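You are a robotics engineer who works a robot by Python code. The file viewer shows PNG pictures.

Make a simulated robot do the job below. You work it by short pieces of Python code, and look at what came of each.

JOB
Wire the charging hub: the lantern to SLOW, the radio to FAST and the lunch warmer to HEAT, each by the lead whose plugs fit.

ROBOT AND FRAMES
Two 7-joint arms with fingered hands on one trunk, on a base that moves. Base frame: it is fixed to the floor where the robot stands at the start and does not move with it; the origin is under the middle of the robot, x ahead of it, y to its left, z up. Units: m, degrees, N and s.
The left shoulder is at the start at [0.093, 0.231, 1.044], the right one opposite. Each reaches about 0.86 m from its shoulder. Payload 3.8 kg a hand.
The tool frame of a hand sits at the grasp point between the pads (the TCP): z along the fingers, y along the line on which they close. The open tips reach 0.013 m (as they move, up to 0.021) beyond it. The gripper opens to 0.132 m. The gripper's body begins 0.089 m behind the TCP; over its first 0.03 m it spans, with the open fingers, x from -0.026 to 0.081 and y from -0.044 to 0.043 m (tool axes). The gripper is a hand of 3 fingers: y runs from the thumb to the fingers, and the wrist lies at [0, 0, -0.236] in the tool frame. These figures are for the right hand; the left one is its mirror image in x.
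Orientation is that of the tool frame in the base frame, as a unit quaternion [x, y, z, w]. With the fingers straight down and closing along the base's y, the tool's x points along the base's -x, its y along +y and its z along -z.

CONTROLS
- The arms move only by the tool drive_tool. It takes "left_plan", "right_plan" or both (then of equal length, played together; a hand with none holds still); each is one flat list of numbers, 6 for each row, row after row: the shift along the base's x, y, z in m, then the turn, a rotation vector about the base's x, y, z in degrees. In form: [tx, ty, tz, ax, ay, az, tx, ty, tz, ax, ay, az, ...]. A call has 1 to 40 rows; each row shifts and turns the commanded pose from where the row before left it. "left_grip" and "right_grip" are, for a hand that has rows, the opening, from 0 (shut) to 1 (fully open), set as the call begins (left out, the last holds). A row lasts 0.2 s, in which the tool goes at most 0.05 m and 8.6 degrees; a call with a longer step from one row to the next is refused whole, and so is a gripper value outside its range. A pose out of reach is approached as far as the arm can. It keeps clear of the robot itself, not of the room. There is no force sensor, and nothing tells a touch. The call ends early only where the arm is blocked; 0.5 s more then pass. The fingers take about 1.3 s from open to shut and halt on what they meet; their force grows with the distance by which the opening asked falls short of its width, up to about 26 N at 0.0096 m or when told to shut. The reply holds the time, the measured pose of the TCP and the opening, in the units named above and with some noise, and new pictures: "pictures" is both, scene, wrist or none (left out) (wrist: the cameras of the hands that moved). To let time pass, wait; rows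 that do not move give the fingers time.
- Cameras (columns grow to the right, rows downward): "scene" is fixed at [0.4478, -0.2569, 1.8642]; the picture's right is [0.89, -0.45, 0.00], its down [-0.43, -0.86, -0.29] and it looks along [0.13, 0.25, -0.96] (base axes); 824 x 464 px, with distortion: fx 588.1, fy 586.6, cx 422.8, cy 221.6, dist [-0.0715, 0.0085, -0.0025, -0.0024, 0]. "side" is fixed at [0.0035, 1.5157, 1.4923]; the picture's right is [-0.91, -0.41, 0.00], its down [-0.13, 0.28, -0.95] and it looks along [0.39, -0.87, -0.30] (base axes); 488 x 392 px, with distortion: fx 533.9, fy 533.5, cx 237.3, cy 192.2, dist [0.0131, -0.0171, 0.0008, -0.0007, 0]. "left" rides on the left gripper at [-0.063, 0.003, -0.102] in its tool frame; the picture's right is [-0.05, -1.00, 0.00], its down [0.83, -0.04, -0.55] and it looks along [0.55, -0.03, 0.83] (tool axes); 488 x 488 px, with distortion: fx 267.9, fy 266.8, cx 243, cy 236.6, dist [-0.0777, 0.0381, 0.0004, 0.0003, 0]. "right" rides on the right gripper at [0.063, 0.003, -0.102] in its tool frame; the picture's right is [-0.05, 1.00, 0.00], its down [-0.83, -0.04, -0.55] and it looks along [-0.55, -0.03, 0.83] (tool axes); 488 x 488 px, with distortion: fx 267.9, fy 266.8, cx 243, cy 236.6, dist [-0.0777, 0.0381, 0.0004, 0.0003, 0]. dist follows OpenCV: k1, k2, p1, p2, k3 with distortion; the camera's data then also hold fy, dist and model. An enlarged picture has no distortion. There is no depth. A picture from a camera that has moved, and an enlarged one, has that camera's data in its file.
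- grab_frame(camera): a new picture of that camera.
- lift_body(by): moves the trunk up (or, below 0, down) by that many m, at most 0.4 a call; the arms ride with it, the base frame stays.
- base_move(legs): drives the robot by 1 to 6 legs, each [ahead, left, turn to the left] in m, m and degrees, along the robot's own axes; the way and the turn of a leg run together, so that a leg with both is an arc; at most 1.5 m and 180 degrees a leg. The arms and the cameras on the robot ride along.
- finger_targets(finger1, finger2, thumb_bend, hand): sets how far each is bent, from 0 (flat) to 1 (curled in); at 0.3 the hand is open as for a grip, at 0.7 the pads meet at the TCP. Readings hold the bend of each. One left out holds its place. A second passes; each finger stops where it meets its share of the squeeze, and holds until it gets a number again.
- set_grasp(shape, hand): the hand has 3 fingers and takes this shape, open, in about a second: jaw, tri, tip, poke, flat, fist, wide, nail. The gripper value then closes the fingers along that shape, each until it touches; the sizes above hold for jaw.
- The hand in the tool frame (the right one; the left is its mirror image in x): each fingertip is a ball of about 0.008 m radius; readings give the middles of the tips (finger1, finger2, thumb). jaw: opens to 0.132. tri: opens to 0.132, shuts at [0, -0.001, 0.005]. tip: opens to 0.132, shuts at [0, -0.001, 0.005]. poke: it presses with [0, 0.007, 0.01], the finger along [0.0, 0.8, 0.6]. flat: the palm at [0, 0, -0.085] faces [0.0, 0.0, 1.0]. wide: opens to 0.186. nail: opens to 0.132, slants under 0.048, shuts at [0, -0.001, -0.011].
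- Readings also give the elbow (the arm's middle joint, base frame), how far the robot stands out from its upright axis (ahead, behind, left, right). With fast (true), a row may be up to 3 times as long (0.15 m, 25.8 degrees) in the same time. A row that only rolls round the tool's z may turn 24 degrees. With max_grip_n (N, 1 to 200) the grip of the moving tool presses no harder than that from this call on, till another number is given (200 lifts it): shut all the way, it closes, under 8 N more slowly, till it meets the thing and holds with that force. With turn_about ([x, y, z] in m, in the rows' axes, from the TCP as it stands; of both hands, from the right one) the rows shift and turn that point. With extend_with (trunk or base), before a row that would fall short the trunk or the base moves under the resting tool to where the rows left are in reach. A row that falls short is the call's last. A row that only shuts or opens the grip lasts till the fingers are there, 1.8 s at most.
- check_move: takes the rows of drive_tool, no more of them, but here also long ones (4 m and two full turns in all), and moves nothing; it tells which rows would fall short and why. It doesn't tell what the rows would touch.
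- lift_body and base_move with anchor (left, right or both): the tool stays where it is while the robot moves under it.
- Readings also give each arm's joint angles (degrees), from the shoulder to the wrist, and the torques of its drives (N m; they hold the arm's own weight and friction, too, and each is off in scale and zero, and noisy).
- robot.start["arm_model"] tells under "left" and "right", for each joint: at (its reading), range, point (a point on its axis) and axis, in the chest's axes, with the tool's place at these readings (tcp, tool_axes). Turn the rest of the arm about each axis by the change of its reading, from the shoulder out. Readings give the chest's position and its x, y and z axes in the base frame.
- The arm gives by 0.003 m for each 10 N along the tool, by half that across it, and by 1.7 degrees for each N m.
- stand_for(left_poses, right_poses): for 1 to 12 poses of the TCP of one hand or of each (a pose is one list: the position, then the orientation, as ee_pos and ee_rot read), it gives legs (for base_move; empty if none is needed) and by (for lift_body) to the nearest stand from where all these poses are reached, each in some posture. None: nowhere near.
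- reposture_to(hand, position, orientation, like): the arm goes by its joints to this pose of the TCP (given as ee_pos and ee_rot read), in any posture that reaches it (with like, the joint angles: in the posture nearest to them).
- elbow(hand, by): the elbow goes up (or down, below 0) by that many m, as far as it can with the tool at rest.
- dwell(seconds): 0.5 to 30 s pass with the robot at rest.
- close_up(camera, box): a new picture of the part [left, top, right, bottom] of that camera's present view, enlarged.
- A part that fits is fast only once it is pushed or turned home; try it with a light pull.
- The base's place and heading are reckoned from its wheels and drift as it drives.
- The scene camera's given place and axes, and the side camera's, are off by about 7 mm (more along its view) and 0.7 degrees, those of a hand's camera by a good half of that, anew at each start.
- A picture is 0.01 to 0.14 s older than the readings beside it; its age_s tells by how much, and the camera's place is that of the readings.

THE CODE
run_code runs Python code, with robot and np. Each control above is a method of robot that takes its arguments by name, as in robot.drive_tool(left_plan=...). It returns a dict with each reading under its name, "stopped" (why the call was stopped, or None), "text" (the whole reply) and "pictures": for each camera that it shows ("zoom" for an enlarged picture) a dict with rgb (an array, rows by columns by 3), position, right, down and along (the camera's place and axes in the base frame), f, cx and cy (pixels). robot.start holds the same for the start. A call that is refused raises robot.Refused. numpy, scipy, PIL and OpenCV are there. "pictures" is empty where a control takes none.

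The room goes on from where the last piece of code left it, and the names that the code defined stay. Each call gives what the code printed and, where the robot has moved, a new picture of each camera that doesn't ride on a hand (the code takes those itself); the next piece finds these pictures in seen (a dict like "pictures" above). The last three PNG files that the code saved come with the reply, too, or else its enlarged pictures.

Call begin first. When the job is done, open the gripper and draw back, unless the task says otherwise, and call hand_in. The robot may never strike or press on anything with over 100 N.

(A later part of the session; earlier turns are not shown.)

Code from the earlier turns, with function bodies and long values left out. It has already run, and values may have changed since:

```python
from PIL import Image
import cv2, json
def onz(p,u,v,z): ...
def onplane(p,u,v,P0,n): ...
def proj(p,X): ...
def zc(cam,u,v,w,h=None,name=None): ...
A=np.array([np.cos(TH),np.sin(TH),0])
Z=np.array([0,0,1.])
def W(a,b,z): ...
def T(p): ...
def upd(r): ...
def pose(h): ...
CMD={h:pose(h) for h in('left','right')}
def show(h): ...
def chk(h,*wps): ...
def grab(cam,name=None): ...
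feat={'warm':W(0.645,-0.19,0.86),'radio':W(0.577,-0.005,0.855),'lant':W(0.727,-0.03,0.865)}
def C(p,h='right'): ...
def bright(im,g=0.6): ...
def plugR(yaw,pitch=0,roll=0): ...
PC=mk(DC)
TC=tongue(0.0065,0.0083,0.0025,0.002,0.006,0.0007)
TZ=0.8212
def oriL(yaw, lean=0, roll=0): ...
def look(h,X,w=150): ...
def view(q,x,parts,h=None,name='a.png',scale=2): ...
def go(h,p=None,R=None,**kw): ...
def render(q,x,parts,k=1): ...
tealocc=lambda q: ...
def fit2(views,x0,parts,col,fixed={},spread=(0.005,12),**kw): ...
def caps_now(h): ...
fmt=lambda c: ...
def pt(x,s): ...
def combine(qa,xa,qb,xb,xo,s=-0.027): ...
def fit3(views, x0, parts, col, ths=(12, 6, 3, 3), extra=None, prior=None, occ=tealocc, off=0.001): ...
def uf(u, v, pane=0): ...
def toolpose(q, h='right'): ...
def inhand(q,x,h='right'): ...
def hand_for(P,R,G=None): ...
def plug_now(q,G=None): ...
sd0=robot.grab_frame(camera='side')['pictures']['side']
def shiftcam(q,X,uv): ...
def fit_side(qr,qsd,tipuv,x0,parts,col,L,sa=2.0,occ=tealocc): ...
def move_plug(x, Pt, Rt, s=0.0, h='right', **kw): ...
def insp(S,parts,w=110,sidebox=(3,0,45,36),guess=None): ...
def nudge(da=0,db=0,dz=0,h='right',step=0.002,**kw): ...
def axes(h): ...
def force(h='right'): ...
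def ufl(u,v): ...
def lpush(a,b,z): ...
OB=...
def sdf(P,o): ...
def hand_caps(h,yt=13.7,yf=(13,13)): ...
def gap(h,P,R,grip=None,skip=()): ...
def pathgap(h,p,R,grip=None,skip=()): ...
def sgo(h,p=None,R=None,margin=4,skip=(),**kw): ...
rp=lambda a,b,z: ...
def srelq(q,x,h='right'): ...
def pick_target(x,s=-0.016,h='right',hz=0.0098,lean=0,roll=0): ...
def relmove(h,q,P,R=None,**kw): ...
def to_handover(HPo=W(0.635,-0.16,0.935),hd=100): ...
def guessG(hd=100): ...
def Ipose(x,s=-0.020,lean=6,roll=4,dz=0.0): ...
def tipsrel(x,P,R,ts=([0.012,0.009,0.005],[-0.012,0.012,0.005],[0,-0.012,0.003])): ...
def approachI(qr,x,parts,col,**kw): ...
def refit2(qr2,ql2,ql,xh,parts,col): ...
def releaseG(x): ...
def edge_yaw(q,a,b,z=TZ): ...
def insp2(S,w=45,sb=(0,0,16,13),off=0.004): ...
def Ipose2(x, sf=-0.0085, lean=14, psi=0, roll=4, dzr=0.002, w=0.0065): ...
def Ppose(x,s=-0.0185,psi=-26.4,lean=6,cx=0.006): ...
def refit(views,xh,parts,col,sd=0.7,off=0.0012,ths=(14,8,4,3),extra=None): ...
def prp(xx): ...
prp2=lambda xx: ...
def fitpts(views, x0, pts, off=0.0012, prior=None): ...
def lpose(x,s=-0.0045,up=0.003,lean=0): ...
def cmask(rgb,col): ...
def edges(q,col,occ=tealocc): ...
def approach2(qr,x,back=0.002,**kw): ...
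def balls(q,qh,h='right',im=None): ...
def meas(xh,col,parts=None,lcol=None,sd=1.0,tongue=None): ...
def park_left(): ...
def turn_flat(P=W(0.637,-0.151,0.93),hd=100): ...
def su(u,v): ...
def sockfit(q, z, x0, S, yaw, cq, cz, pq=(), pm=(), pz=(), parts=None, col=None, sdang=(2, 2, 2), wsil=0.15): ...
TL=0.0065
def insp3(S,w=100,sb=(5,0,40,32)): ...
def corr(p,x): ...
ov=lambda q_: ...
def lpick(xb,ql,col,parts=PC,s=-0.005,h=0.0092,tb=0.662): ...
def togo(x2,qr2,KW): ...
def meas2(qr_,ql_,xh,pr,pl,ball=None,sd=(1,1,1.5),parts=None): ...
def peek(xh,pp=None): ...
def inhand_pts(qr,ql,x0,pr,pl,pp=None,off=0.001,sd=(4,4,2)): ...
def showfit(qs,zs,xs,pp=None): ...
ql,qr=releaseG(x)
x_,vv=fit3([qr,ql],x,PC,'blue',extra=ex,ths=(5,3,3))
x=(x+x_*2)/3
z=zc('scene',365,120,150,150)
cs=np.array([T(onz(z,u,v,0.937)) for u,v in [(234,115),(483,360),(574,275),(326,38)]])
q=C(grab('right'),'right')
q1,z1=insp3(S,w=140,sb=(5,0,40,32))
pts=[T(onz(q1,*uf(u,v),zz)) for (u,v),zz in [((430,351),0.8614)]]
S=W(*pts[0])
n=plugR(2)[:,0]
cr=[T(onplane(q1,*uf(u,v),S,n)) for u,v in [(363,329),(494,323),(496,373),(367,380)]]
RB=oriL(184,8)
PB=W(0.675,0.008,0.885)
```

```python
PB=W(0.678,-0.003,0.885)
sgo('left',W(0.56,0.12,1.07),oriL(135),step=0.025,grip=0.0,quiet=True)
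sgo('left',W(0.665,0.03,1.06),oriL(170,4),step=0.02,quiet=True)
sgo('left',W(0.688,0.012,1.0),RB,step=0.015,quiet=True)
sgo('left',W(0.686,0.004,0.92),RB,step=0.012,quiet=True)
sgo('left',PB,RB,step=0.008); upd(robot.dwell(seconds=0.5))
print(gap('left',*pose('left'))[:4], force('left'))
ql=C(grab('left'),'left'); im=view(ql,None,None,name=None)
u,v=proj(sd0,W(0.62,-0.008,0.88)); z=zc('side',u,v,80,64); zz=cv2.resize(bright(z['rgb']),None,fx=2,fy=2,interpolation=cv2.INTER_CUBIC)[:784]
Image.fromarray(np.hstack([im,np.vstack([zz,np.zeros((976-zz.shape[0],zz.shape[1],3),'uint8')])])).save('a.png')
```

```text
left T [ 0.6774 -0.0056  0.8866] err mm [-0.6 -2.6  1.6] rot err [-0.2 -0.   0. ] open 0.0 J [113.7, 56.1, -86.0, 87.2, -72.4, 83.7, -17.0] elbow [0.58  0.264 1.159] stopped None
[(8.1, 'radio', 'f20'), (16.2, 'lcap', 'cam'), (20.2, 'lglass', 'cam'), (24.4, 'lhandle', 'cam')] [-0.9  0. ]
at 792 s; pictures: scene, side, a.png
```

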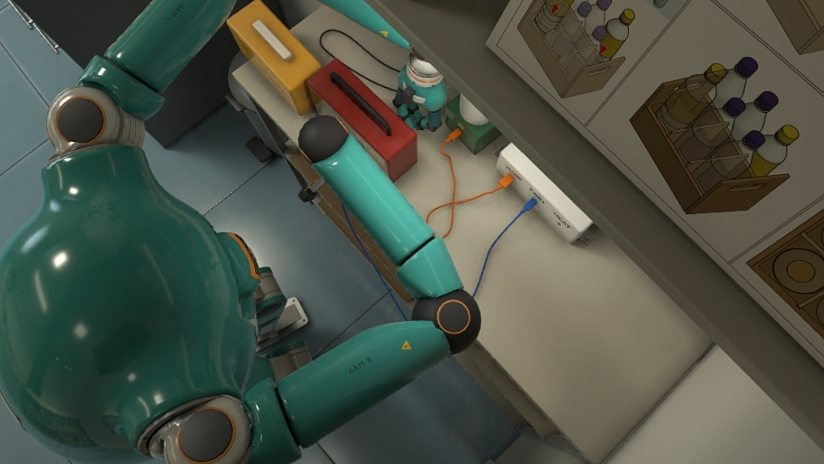

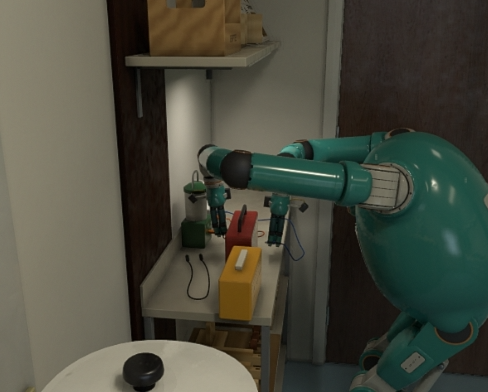

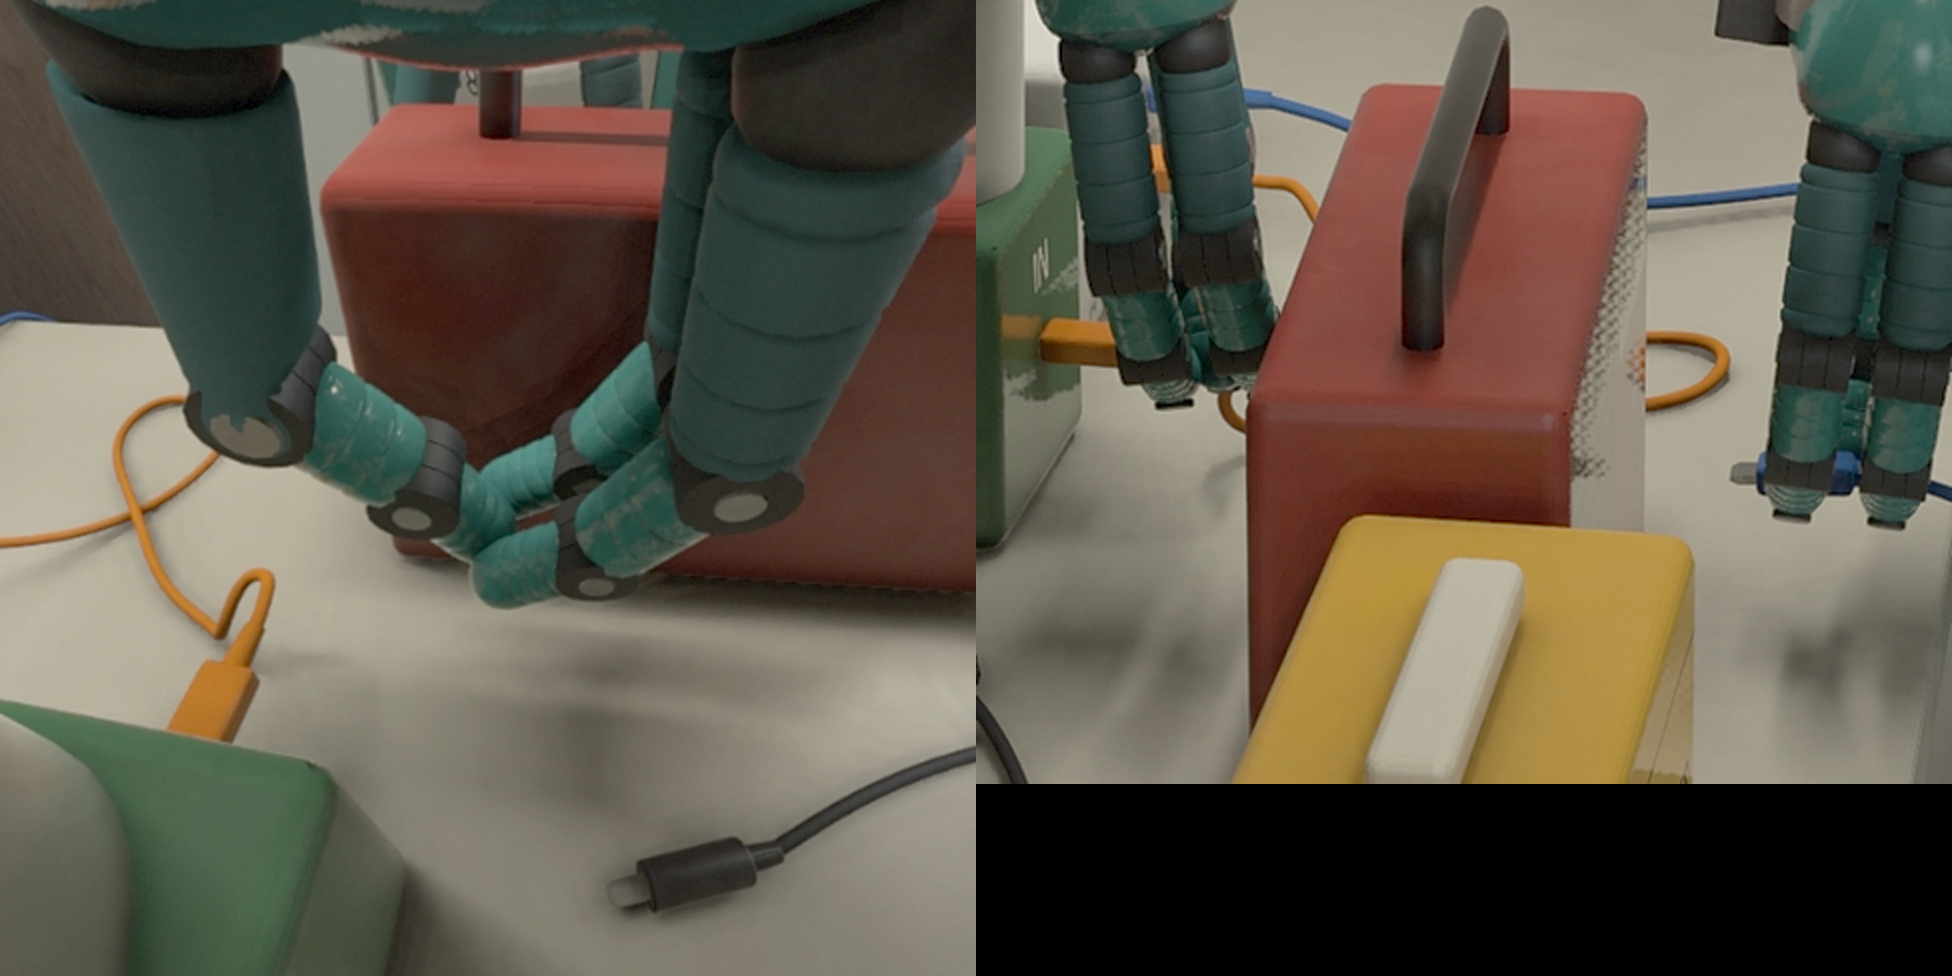

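```python
print([T(onz(ql,*uf(u,v),TZ+0.002)).round(4) for u,v in [(420,557),(700,577),(950,589)]])
def sockpix(S,w=60):
    q=look('right',S,w); g=q['rgb'].astype(float); return q
q0=look('right',S,60); print(proj(q0,S))
import numpy.fft as nf
def shiftpx(qa,qb):
    a=cv2.cvtColor(qa['rgb'],cv2.COLOR_RGB2GRAY).astype(np.float32); b=cv2.cvtColor(qb['rgb'],cv2.COLOR_RGB2GRAY).astype(np.float32)
    r=cv2.matchTemplate(b,a[150:330,130:350],cv2.TM_CCOEFF_NORMED); j,i=np.unravel_index(r.argmax(),r.shape); return i-130,j-150
pr0=C(grab('right'),'right'); u0,v0=proj(pr0,S)
qa=zc('right',u0,v0,60)
for i in range(7):
    nudge(da=-2,h='left',step=0.002); upd(robot.dwell(seconds=0.5))
    qb=zc('right',u0,v0,60); f=force('left'); s=shiftpx(qa,qb)
    print(T(pose('left')[0]),f,s)
    if f[0]<-3.5 or abs(s[1])>3: break
```

```text
[array([ 0.6478, -0.0341,  0.8232]), array([0.6445, 0.0642, 0.8232]), array([0.6395, 0.1519, 0.8232])]
[243.2784 241.8397]
[ 0.6756 -0.006   0.8865] [-1. -0.] (np.int64(-1), np.int64(0))
[ 0.6722 -0.0056  0.8877] [-0.8 -0. ] (np.int64(0), np.int64(0))
[ 0.6711 -0.0056  0.8863] [-0.9  0. ] (np.int64(0), np.int64(0))
[ 0.6687 -0.0062  0.8865] [-1.  0.] (np.int64(0), np.int64(0))
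[ 0.6664 -0.0066  0.8875] [-1.1  0.1] (np.int64(-1), np.int64(1))
[ 0.664  -0.0063  0.8864] [-1.8  0.4] (np.int64(0), np.int64(0))
[ 0.6647 -0.006   0.8847] [-4.8 -0.7] (np.int64(0), np.int64(0))
at 800 s; pictures: scene, side, 1523_zoom.png, 1526_zoom.png, 1529_zoom.png
```

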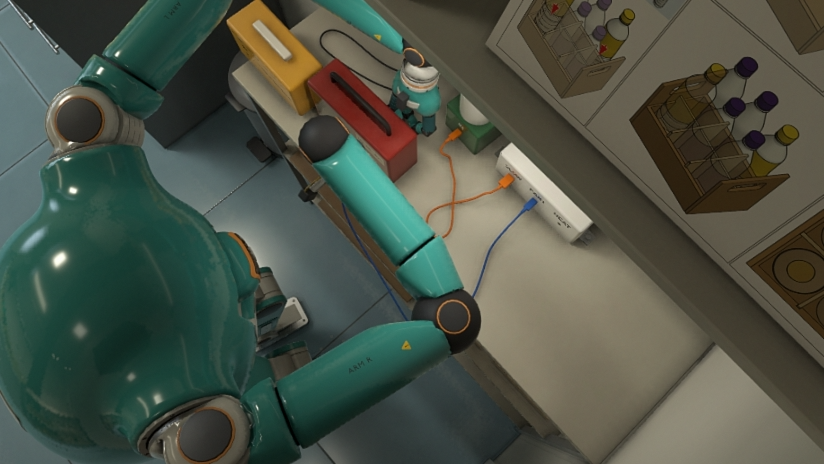

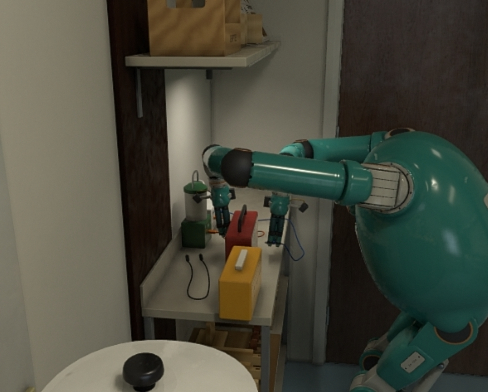

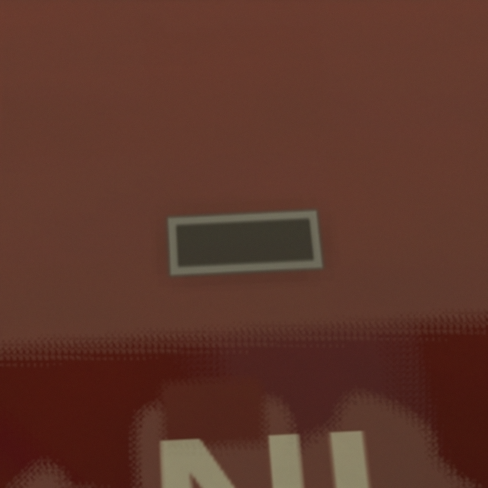

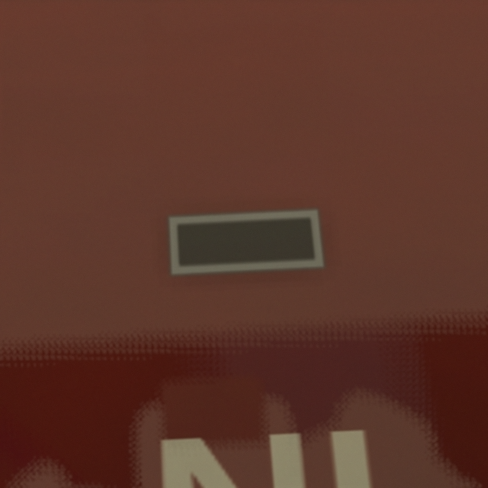

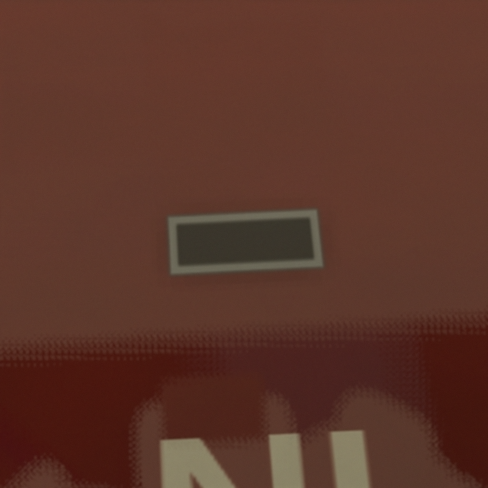

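```python
q=look('right',S,100); x=plug_now(q)
d=S-n*0.0125-W(*x[:3]); print(T(d))
go('right',CMD['right'][0]+d,step=0.004)
q,z=insp3(S,w=80,sb=(7,0,26,21)); x=plug_now(q); print(x, force('left'))
print(T(S), (proj(q,S)), proj(z,S)*2+[976,0], proj(z,pt(x,TL))*2+[976,0])
```

```text
[0.0198 0.0034 0.0008]
right T [ 0.5402 -0.0114  0.8636] err mm [ 1.3 -2.2 -2.7] rot err [-0.4  0.3  0.4] open 0.0069 J [104.2, 22.8, -67.6, 102.1, 76.7, -95.1, -8.6] elbow [ 0.458 -0.309  1.065] stopped None
[ 1.1 -0.7]
[  0.5605  -0.0099   0.8605   2.4748  -0.2914 179.6772] [-4.8 -0.6]
[ 0.5749 -0.0079  0.8614] [243.3114 372.5104] [1246.1125  390.3135] [1328.9821  397.6099]
at 802 s; pictures: scene, side, a.png
```

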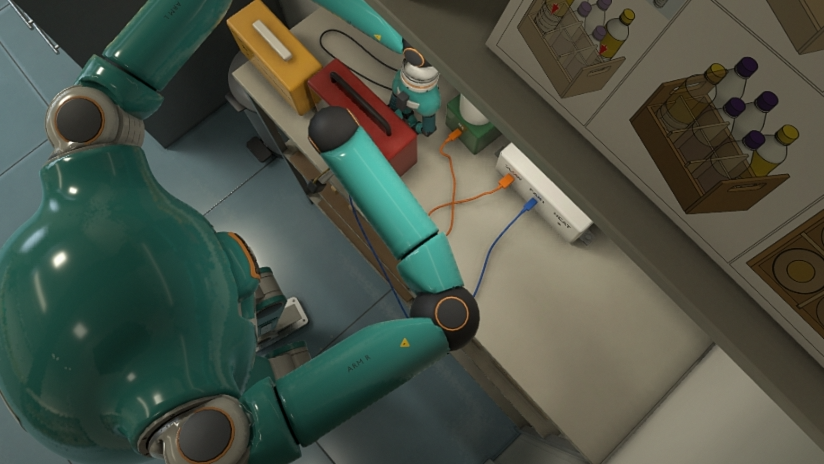

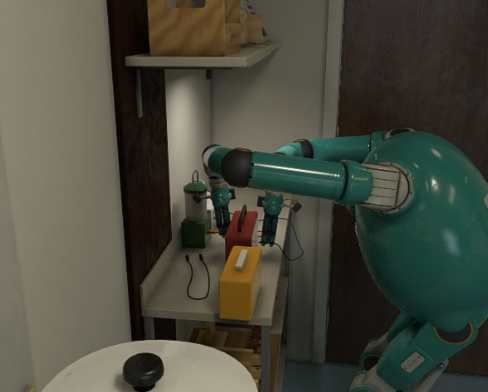

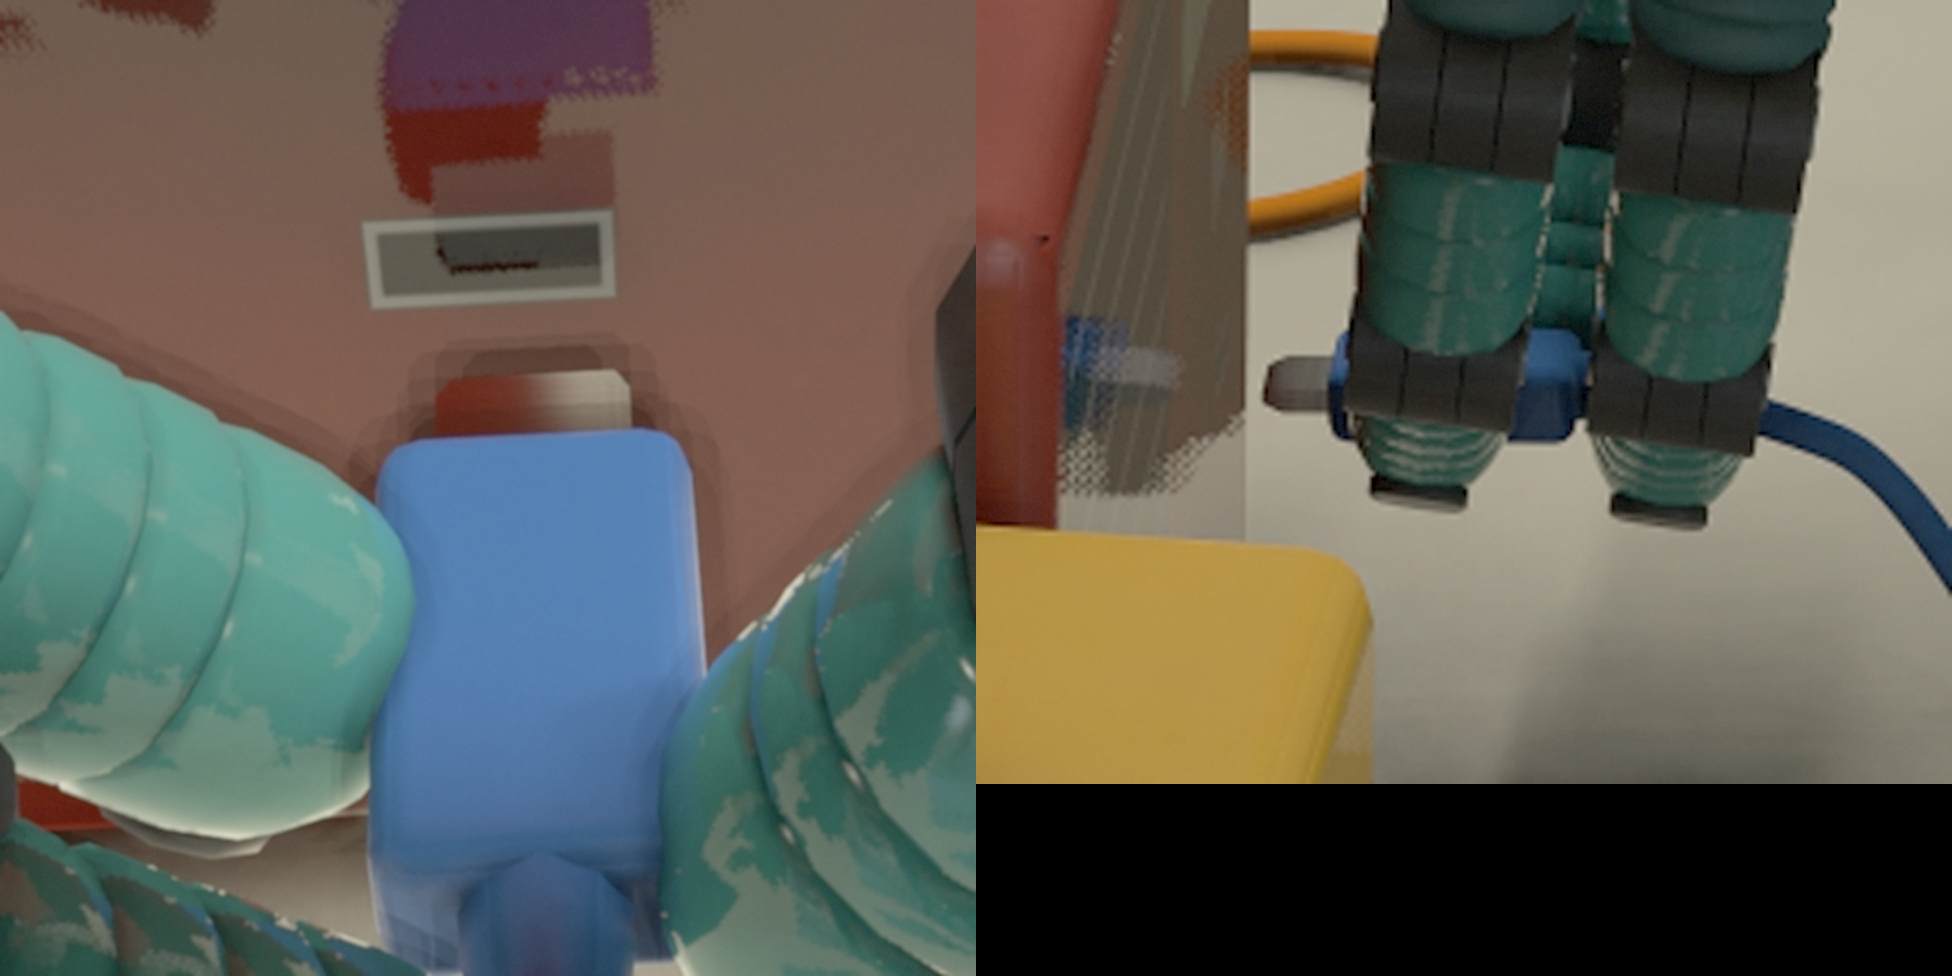

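```python
im=view(q,x,PC+[TC],name=None); im=np.ascontiguousarray(im)
Rs=plugR(2)
for w_,h_ in [(10.65,4.9),(9.3,3.5)]:
    pp=np.array([975-(2*proj(q,S+Rs@np.array([0,sy*w_/2,sz*h_/2])/1000)+0.5) for sy,sz in [(1,1),(-1,1),(-1,-1),(1,-1)]]); print(pp.round(0).tolist())
    cv2.polylines(im,[pp.astype(np.int32)],True,(0,255,255),1)
u,v=proj(sd0,S)
acc=np.mean([zc('side',u-0.5,v-1,13,10.5)['rgb'].astype(float) for i in range(4)],0)
g=acc.mean(2); lo,hi=np.percentile(g[:,100:260],[1,99]); g=np.clip((acc-lo)/(hi-lo),0,1)*255
zz=cv2.resize(g.astype('uint8'),None,fx=2,fy=2,interpolation=cv2.INTER_CUBIC)[:784]
Image.fromarray(np.hstack([im,np.vstack([zz,np.zeros((976-zz.shape[0],zz.shape[1],3),'uint8')])])).save('a.png')
```

```text
[[362.0, 192.0], [607.0, 181.0], [610.0, 266.0], [372.0, 277.0]]
[[379.0, 204.0], [592.0, 194.0], [594.0, 255.0], [386.0, 264.0]]
at 802 s; pictures: a.png
```

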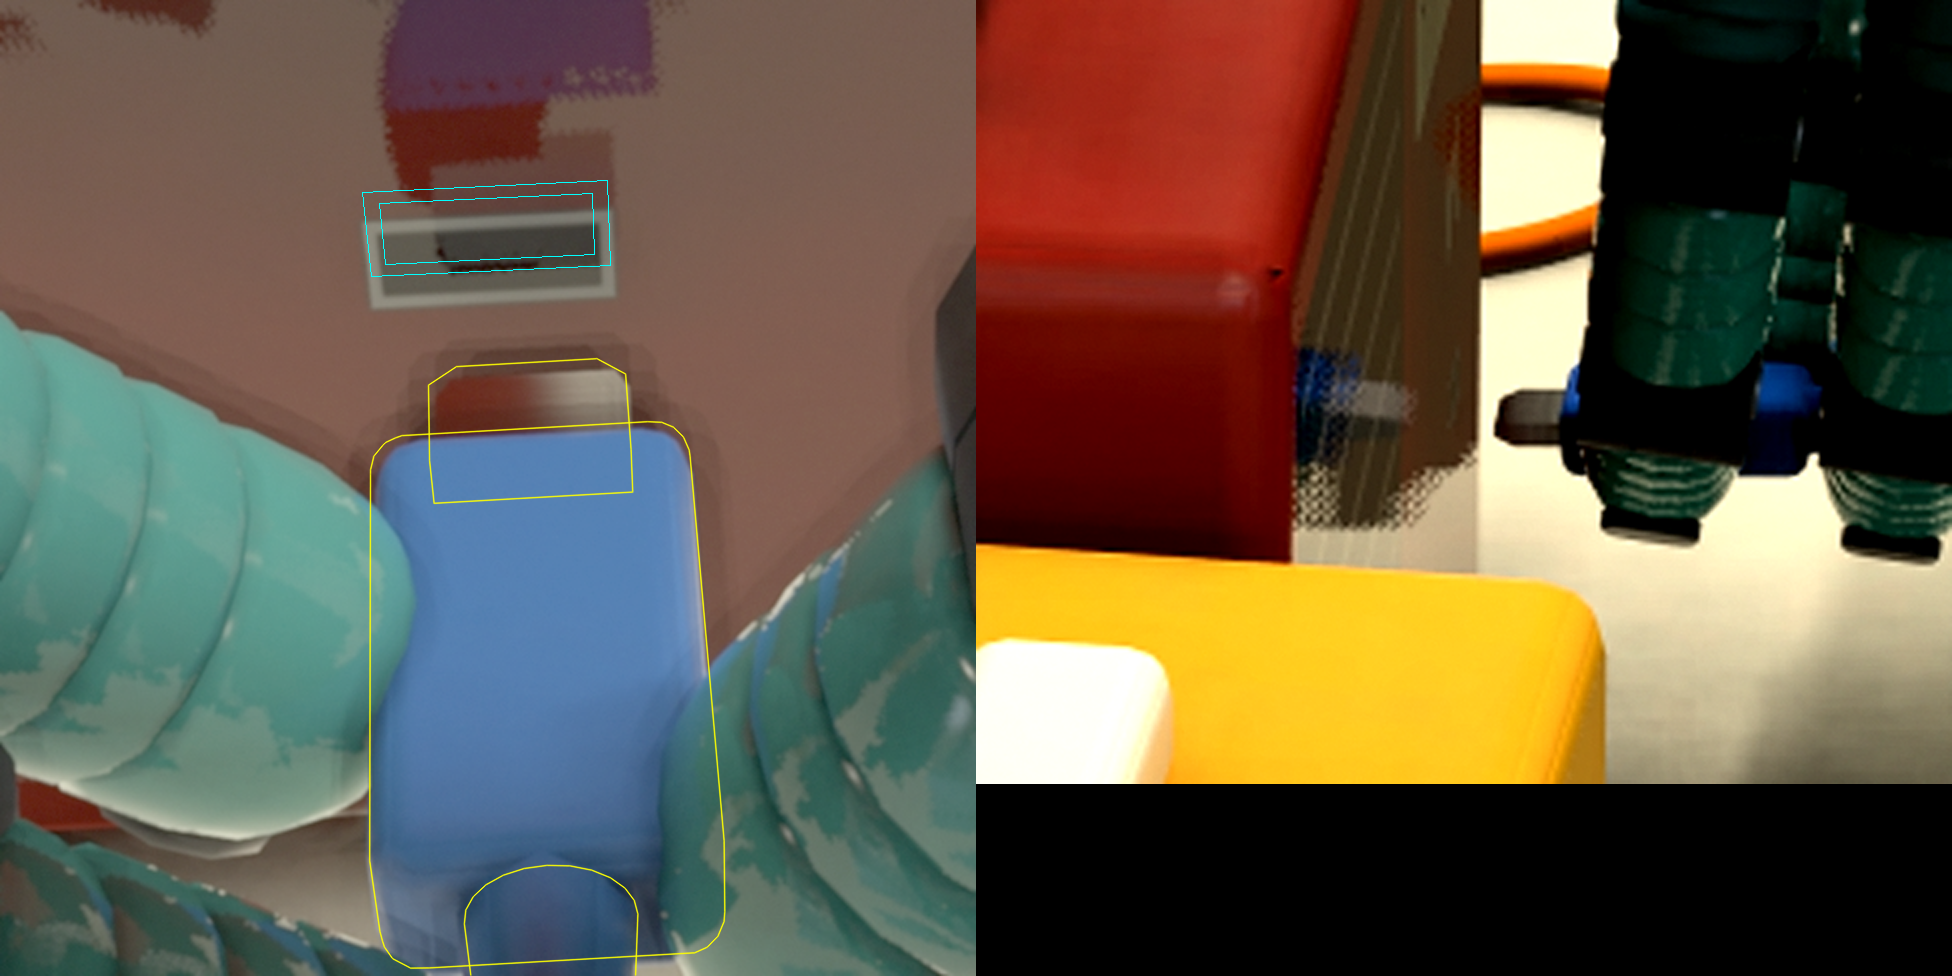

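```python
def insp4(S,w=80):
    upd(robot.dwell(seconds=0.5)); q=look('right',S-A*0.008-Z*0.002,w)
    u,v=proj(sd0,S)
    acc=np.mean([zc('side',u+4,v-1,26,21)['rgb'].astype(float) for i in range(3)],0)
    g=acc.mean(2); lo,hi=np.percentile(g[60:200,110:160],[1,99.5]); g=np.clip((acc-lo*0.8)/(hi*1.1-lo*0.8),0,1)*255
    zz=cv2.resize(g.astype('uint8'),None,fx=2,fy=2,interpolation=cv2.INTER_CUBIC)[:784]
    Image.fromarray(np.hstack([view(q,None,None,name=None),np.vstack([zz,np.zeros((976-zz.shape[0],zz.shape[1],3),'uint8')])])).save('a.png'); print(force(),force('left'),plug_now(q)); return q
nudge(db=1.5,dz=3.5)
q=insp4(S)
```

```text
[ 1.  -0.4] [-4.8 -0.6] [  0.5612  -0.0077   0.8642   2.4729  -0.2458 179.666 ]
at 803 s; pictures: scene, side, a.png
```

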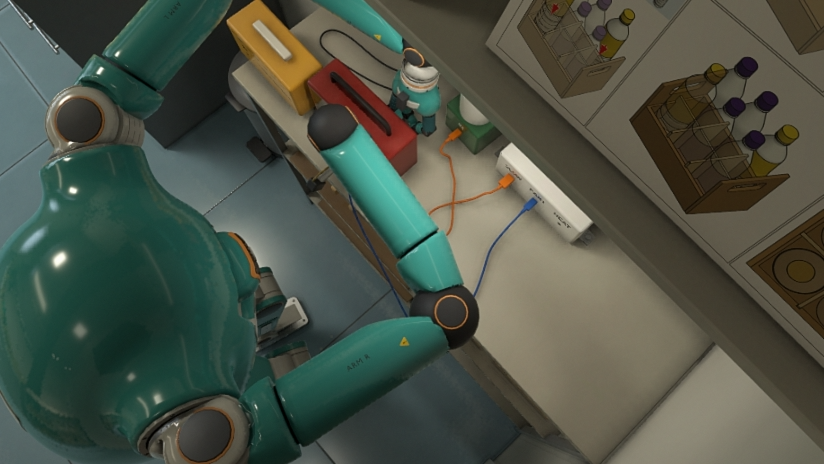

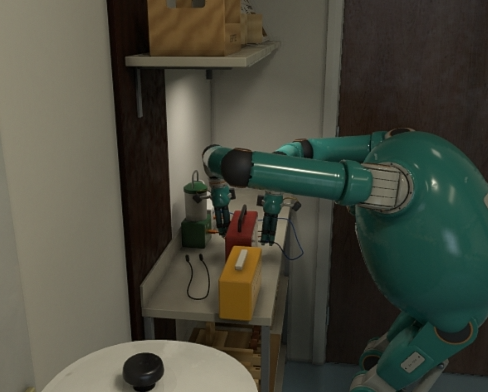

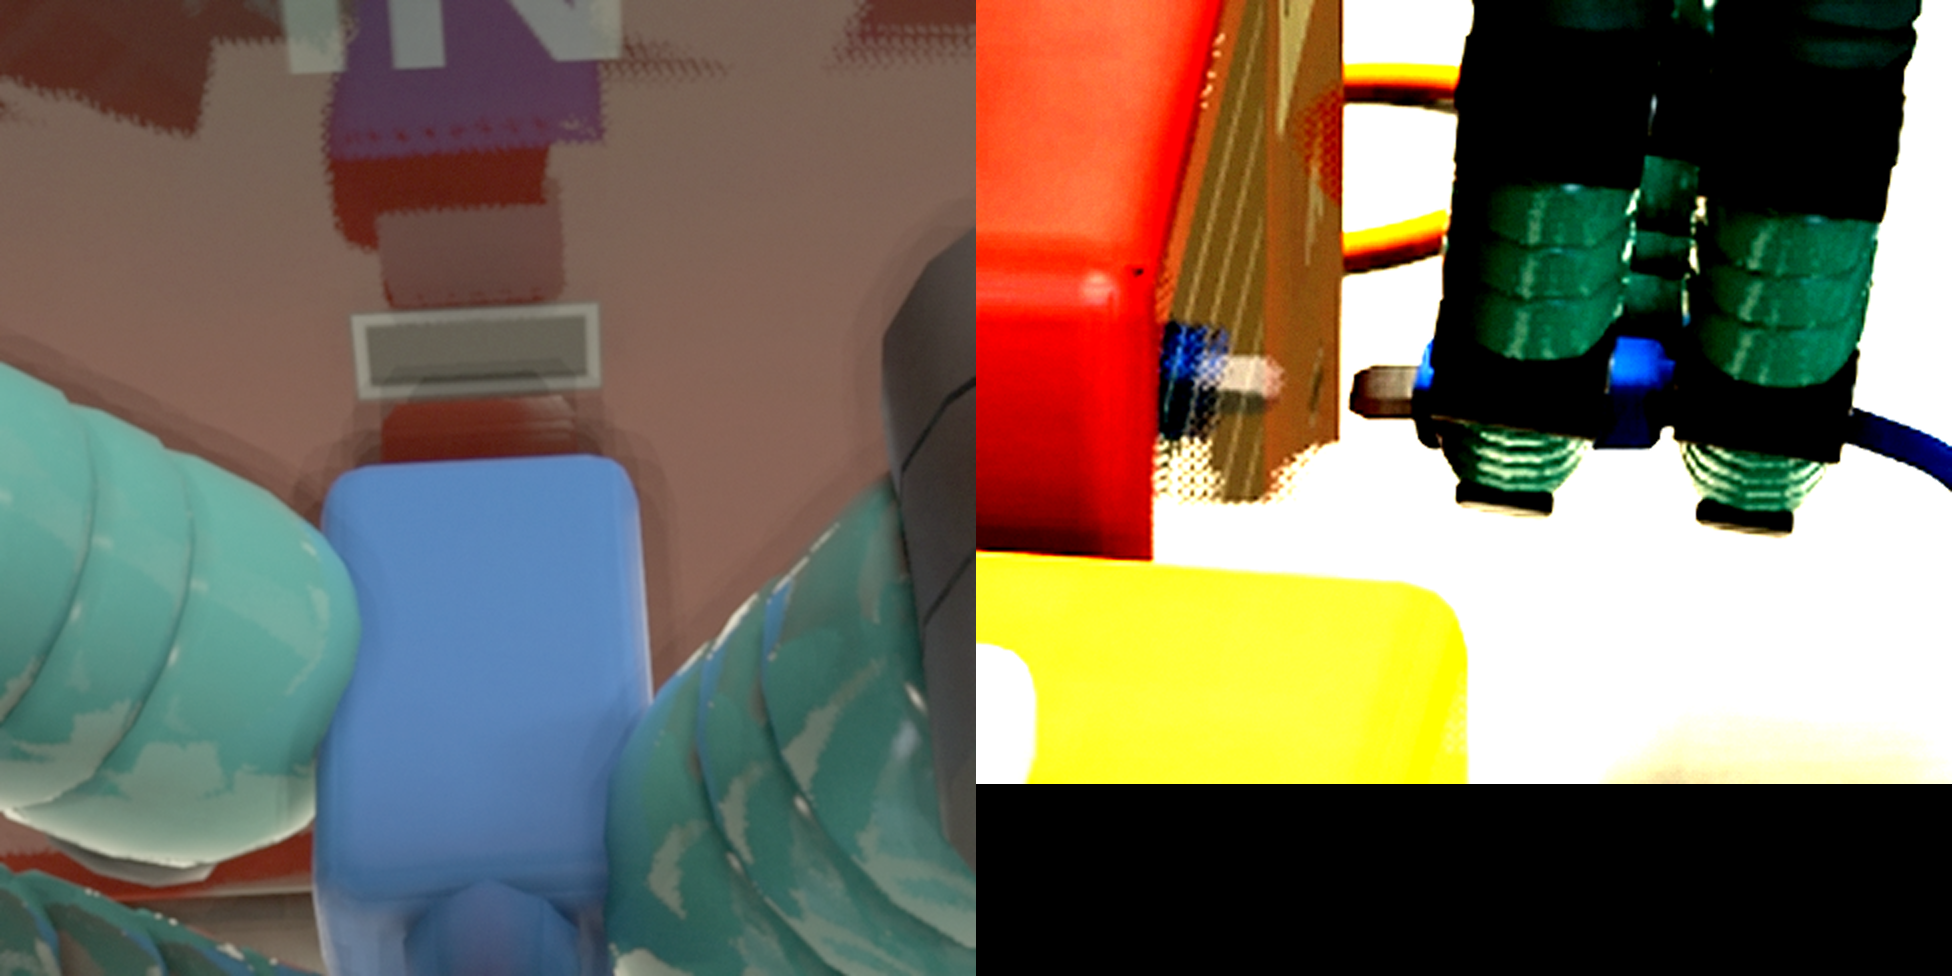

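```python
nudge(da=3,db=0.1)
q=insp4(S)
```

```text
[ 1.5 -0.1] [-4.7 -0.5] [  0.5643  -0.0076   0.8659   2.505   -0.3099 179.7887]
at 805 s; pictures: scene, side, a.png
```

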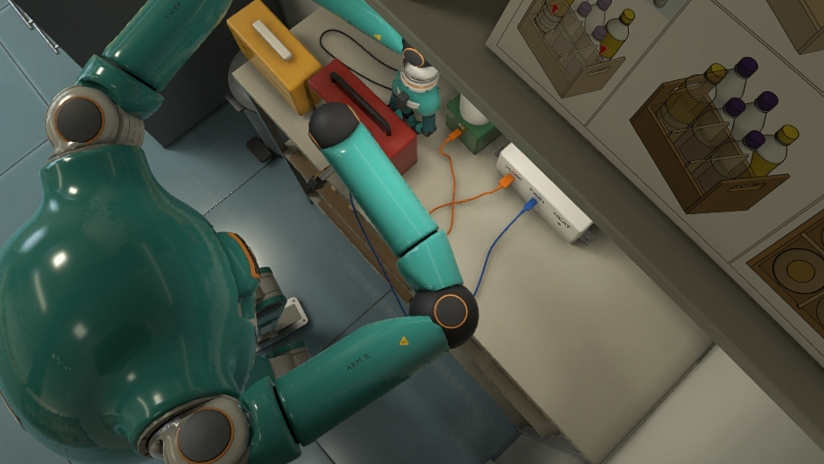

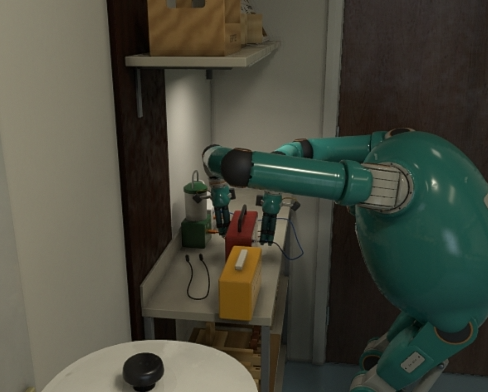

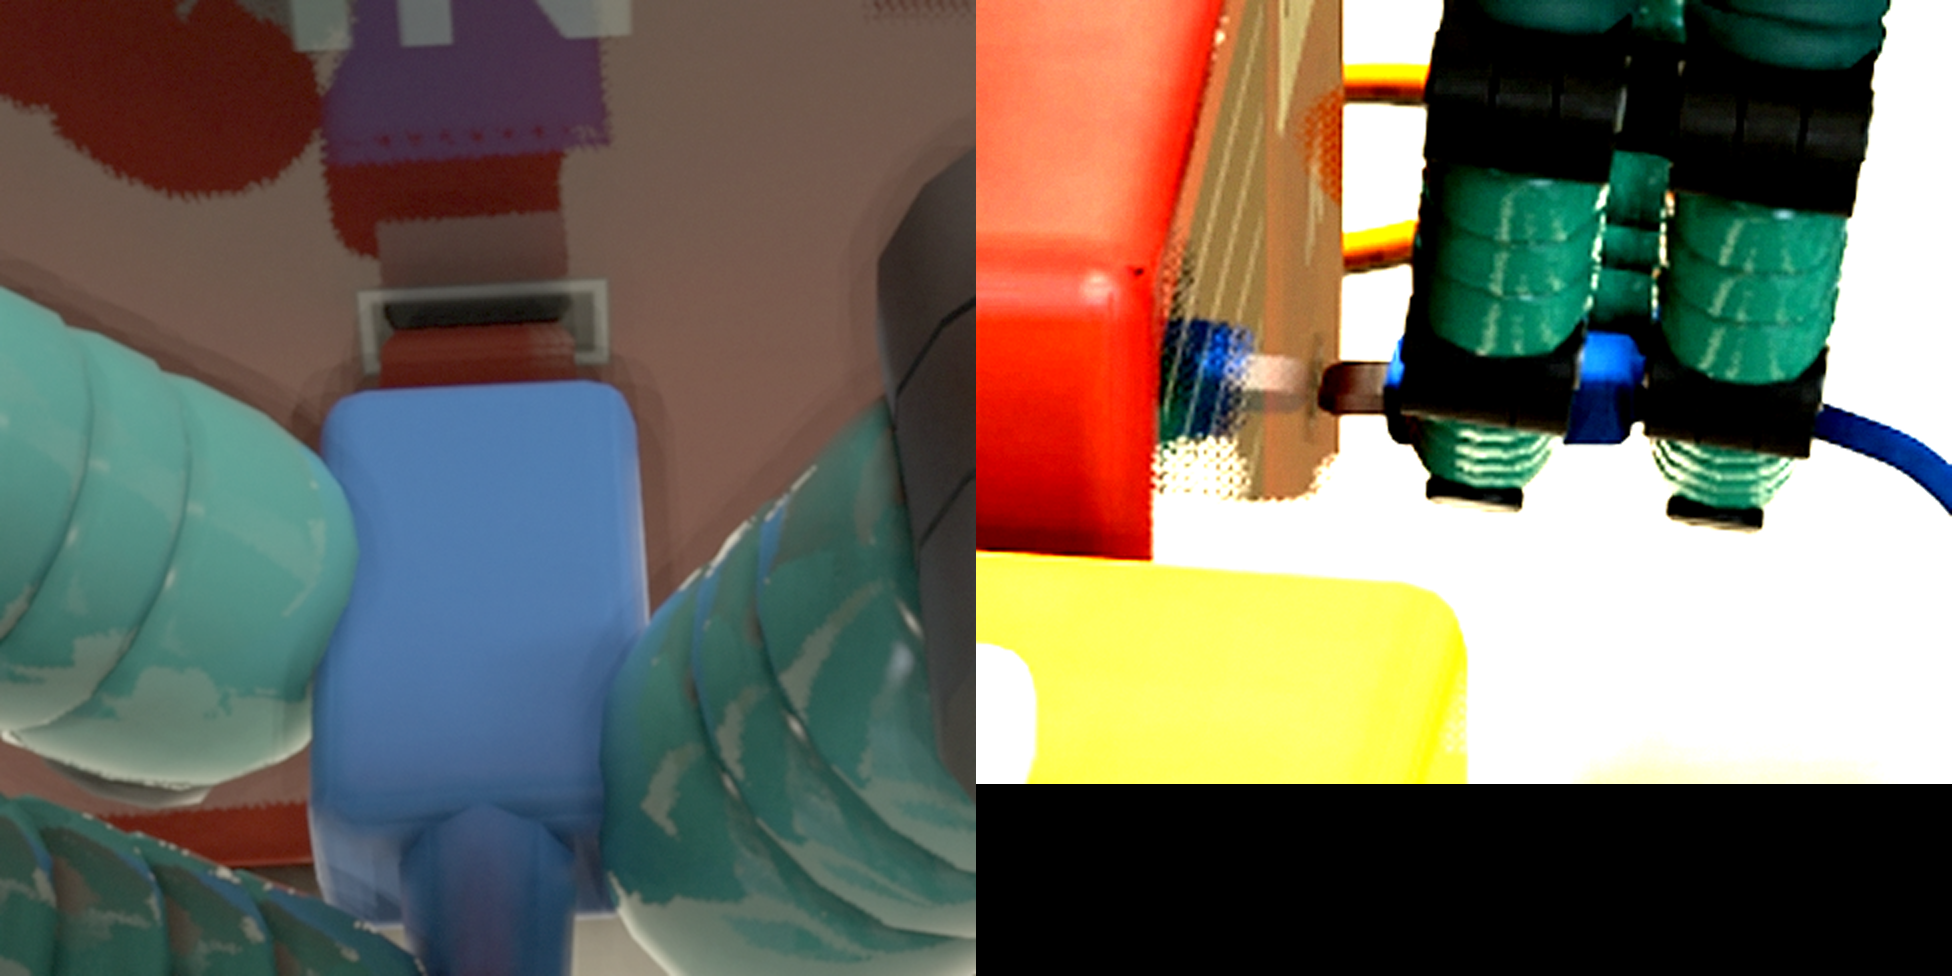

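```python
nudge(da=3.5,db=-0.15,dz=-0.1)
q=insp4(S)
```

```text
[ 5.5 -0.1] [-5.7 -0.3] [  0.5674  -0.0082   0.8641   2.6339  -0.2534 179.7028]
at 807 s; pictures: scene, side, a.png
```

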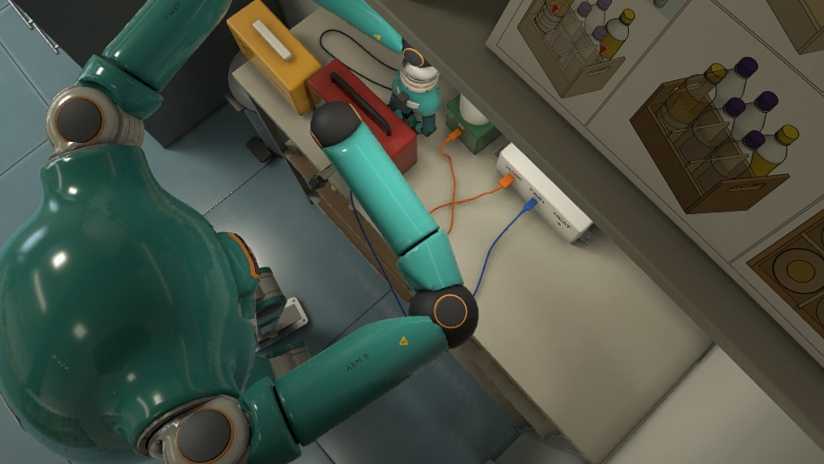

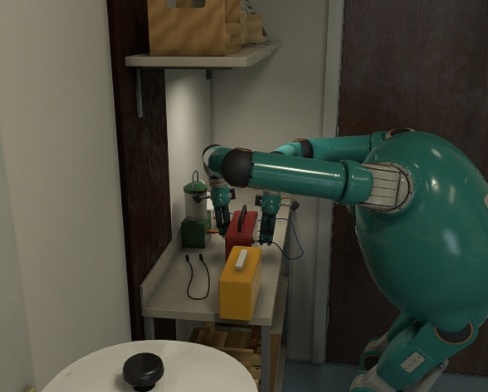

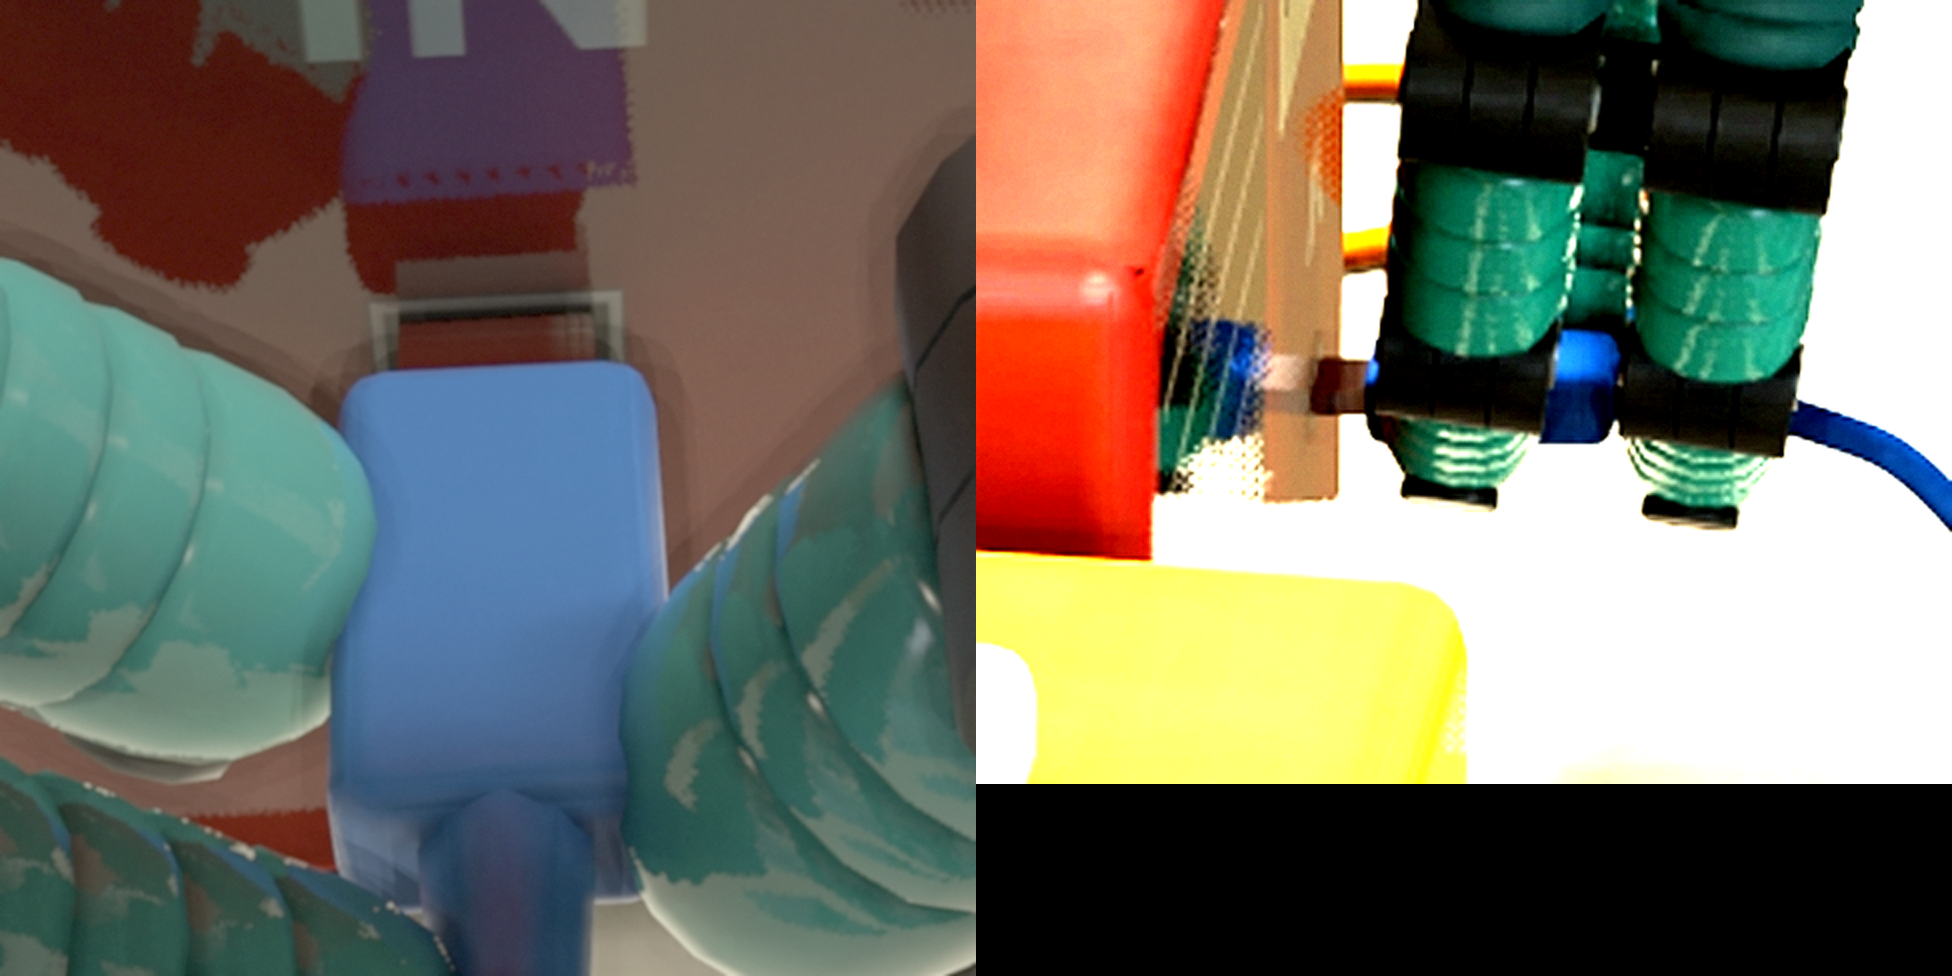

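```python
nudge(da=4,db=0.15,dz=-0.2)
q=insp4(S)
```

```text
[ 8.2 -0.6] [-6.8 -0.2] [  0.5691  -0.007    0.8641   2.3456  -0.5797 179.7749]
at 811 s; pictures: scene, side, a.png
```

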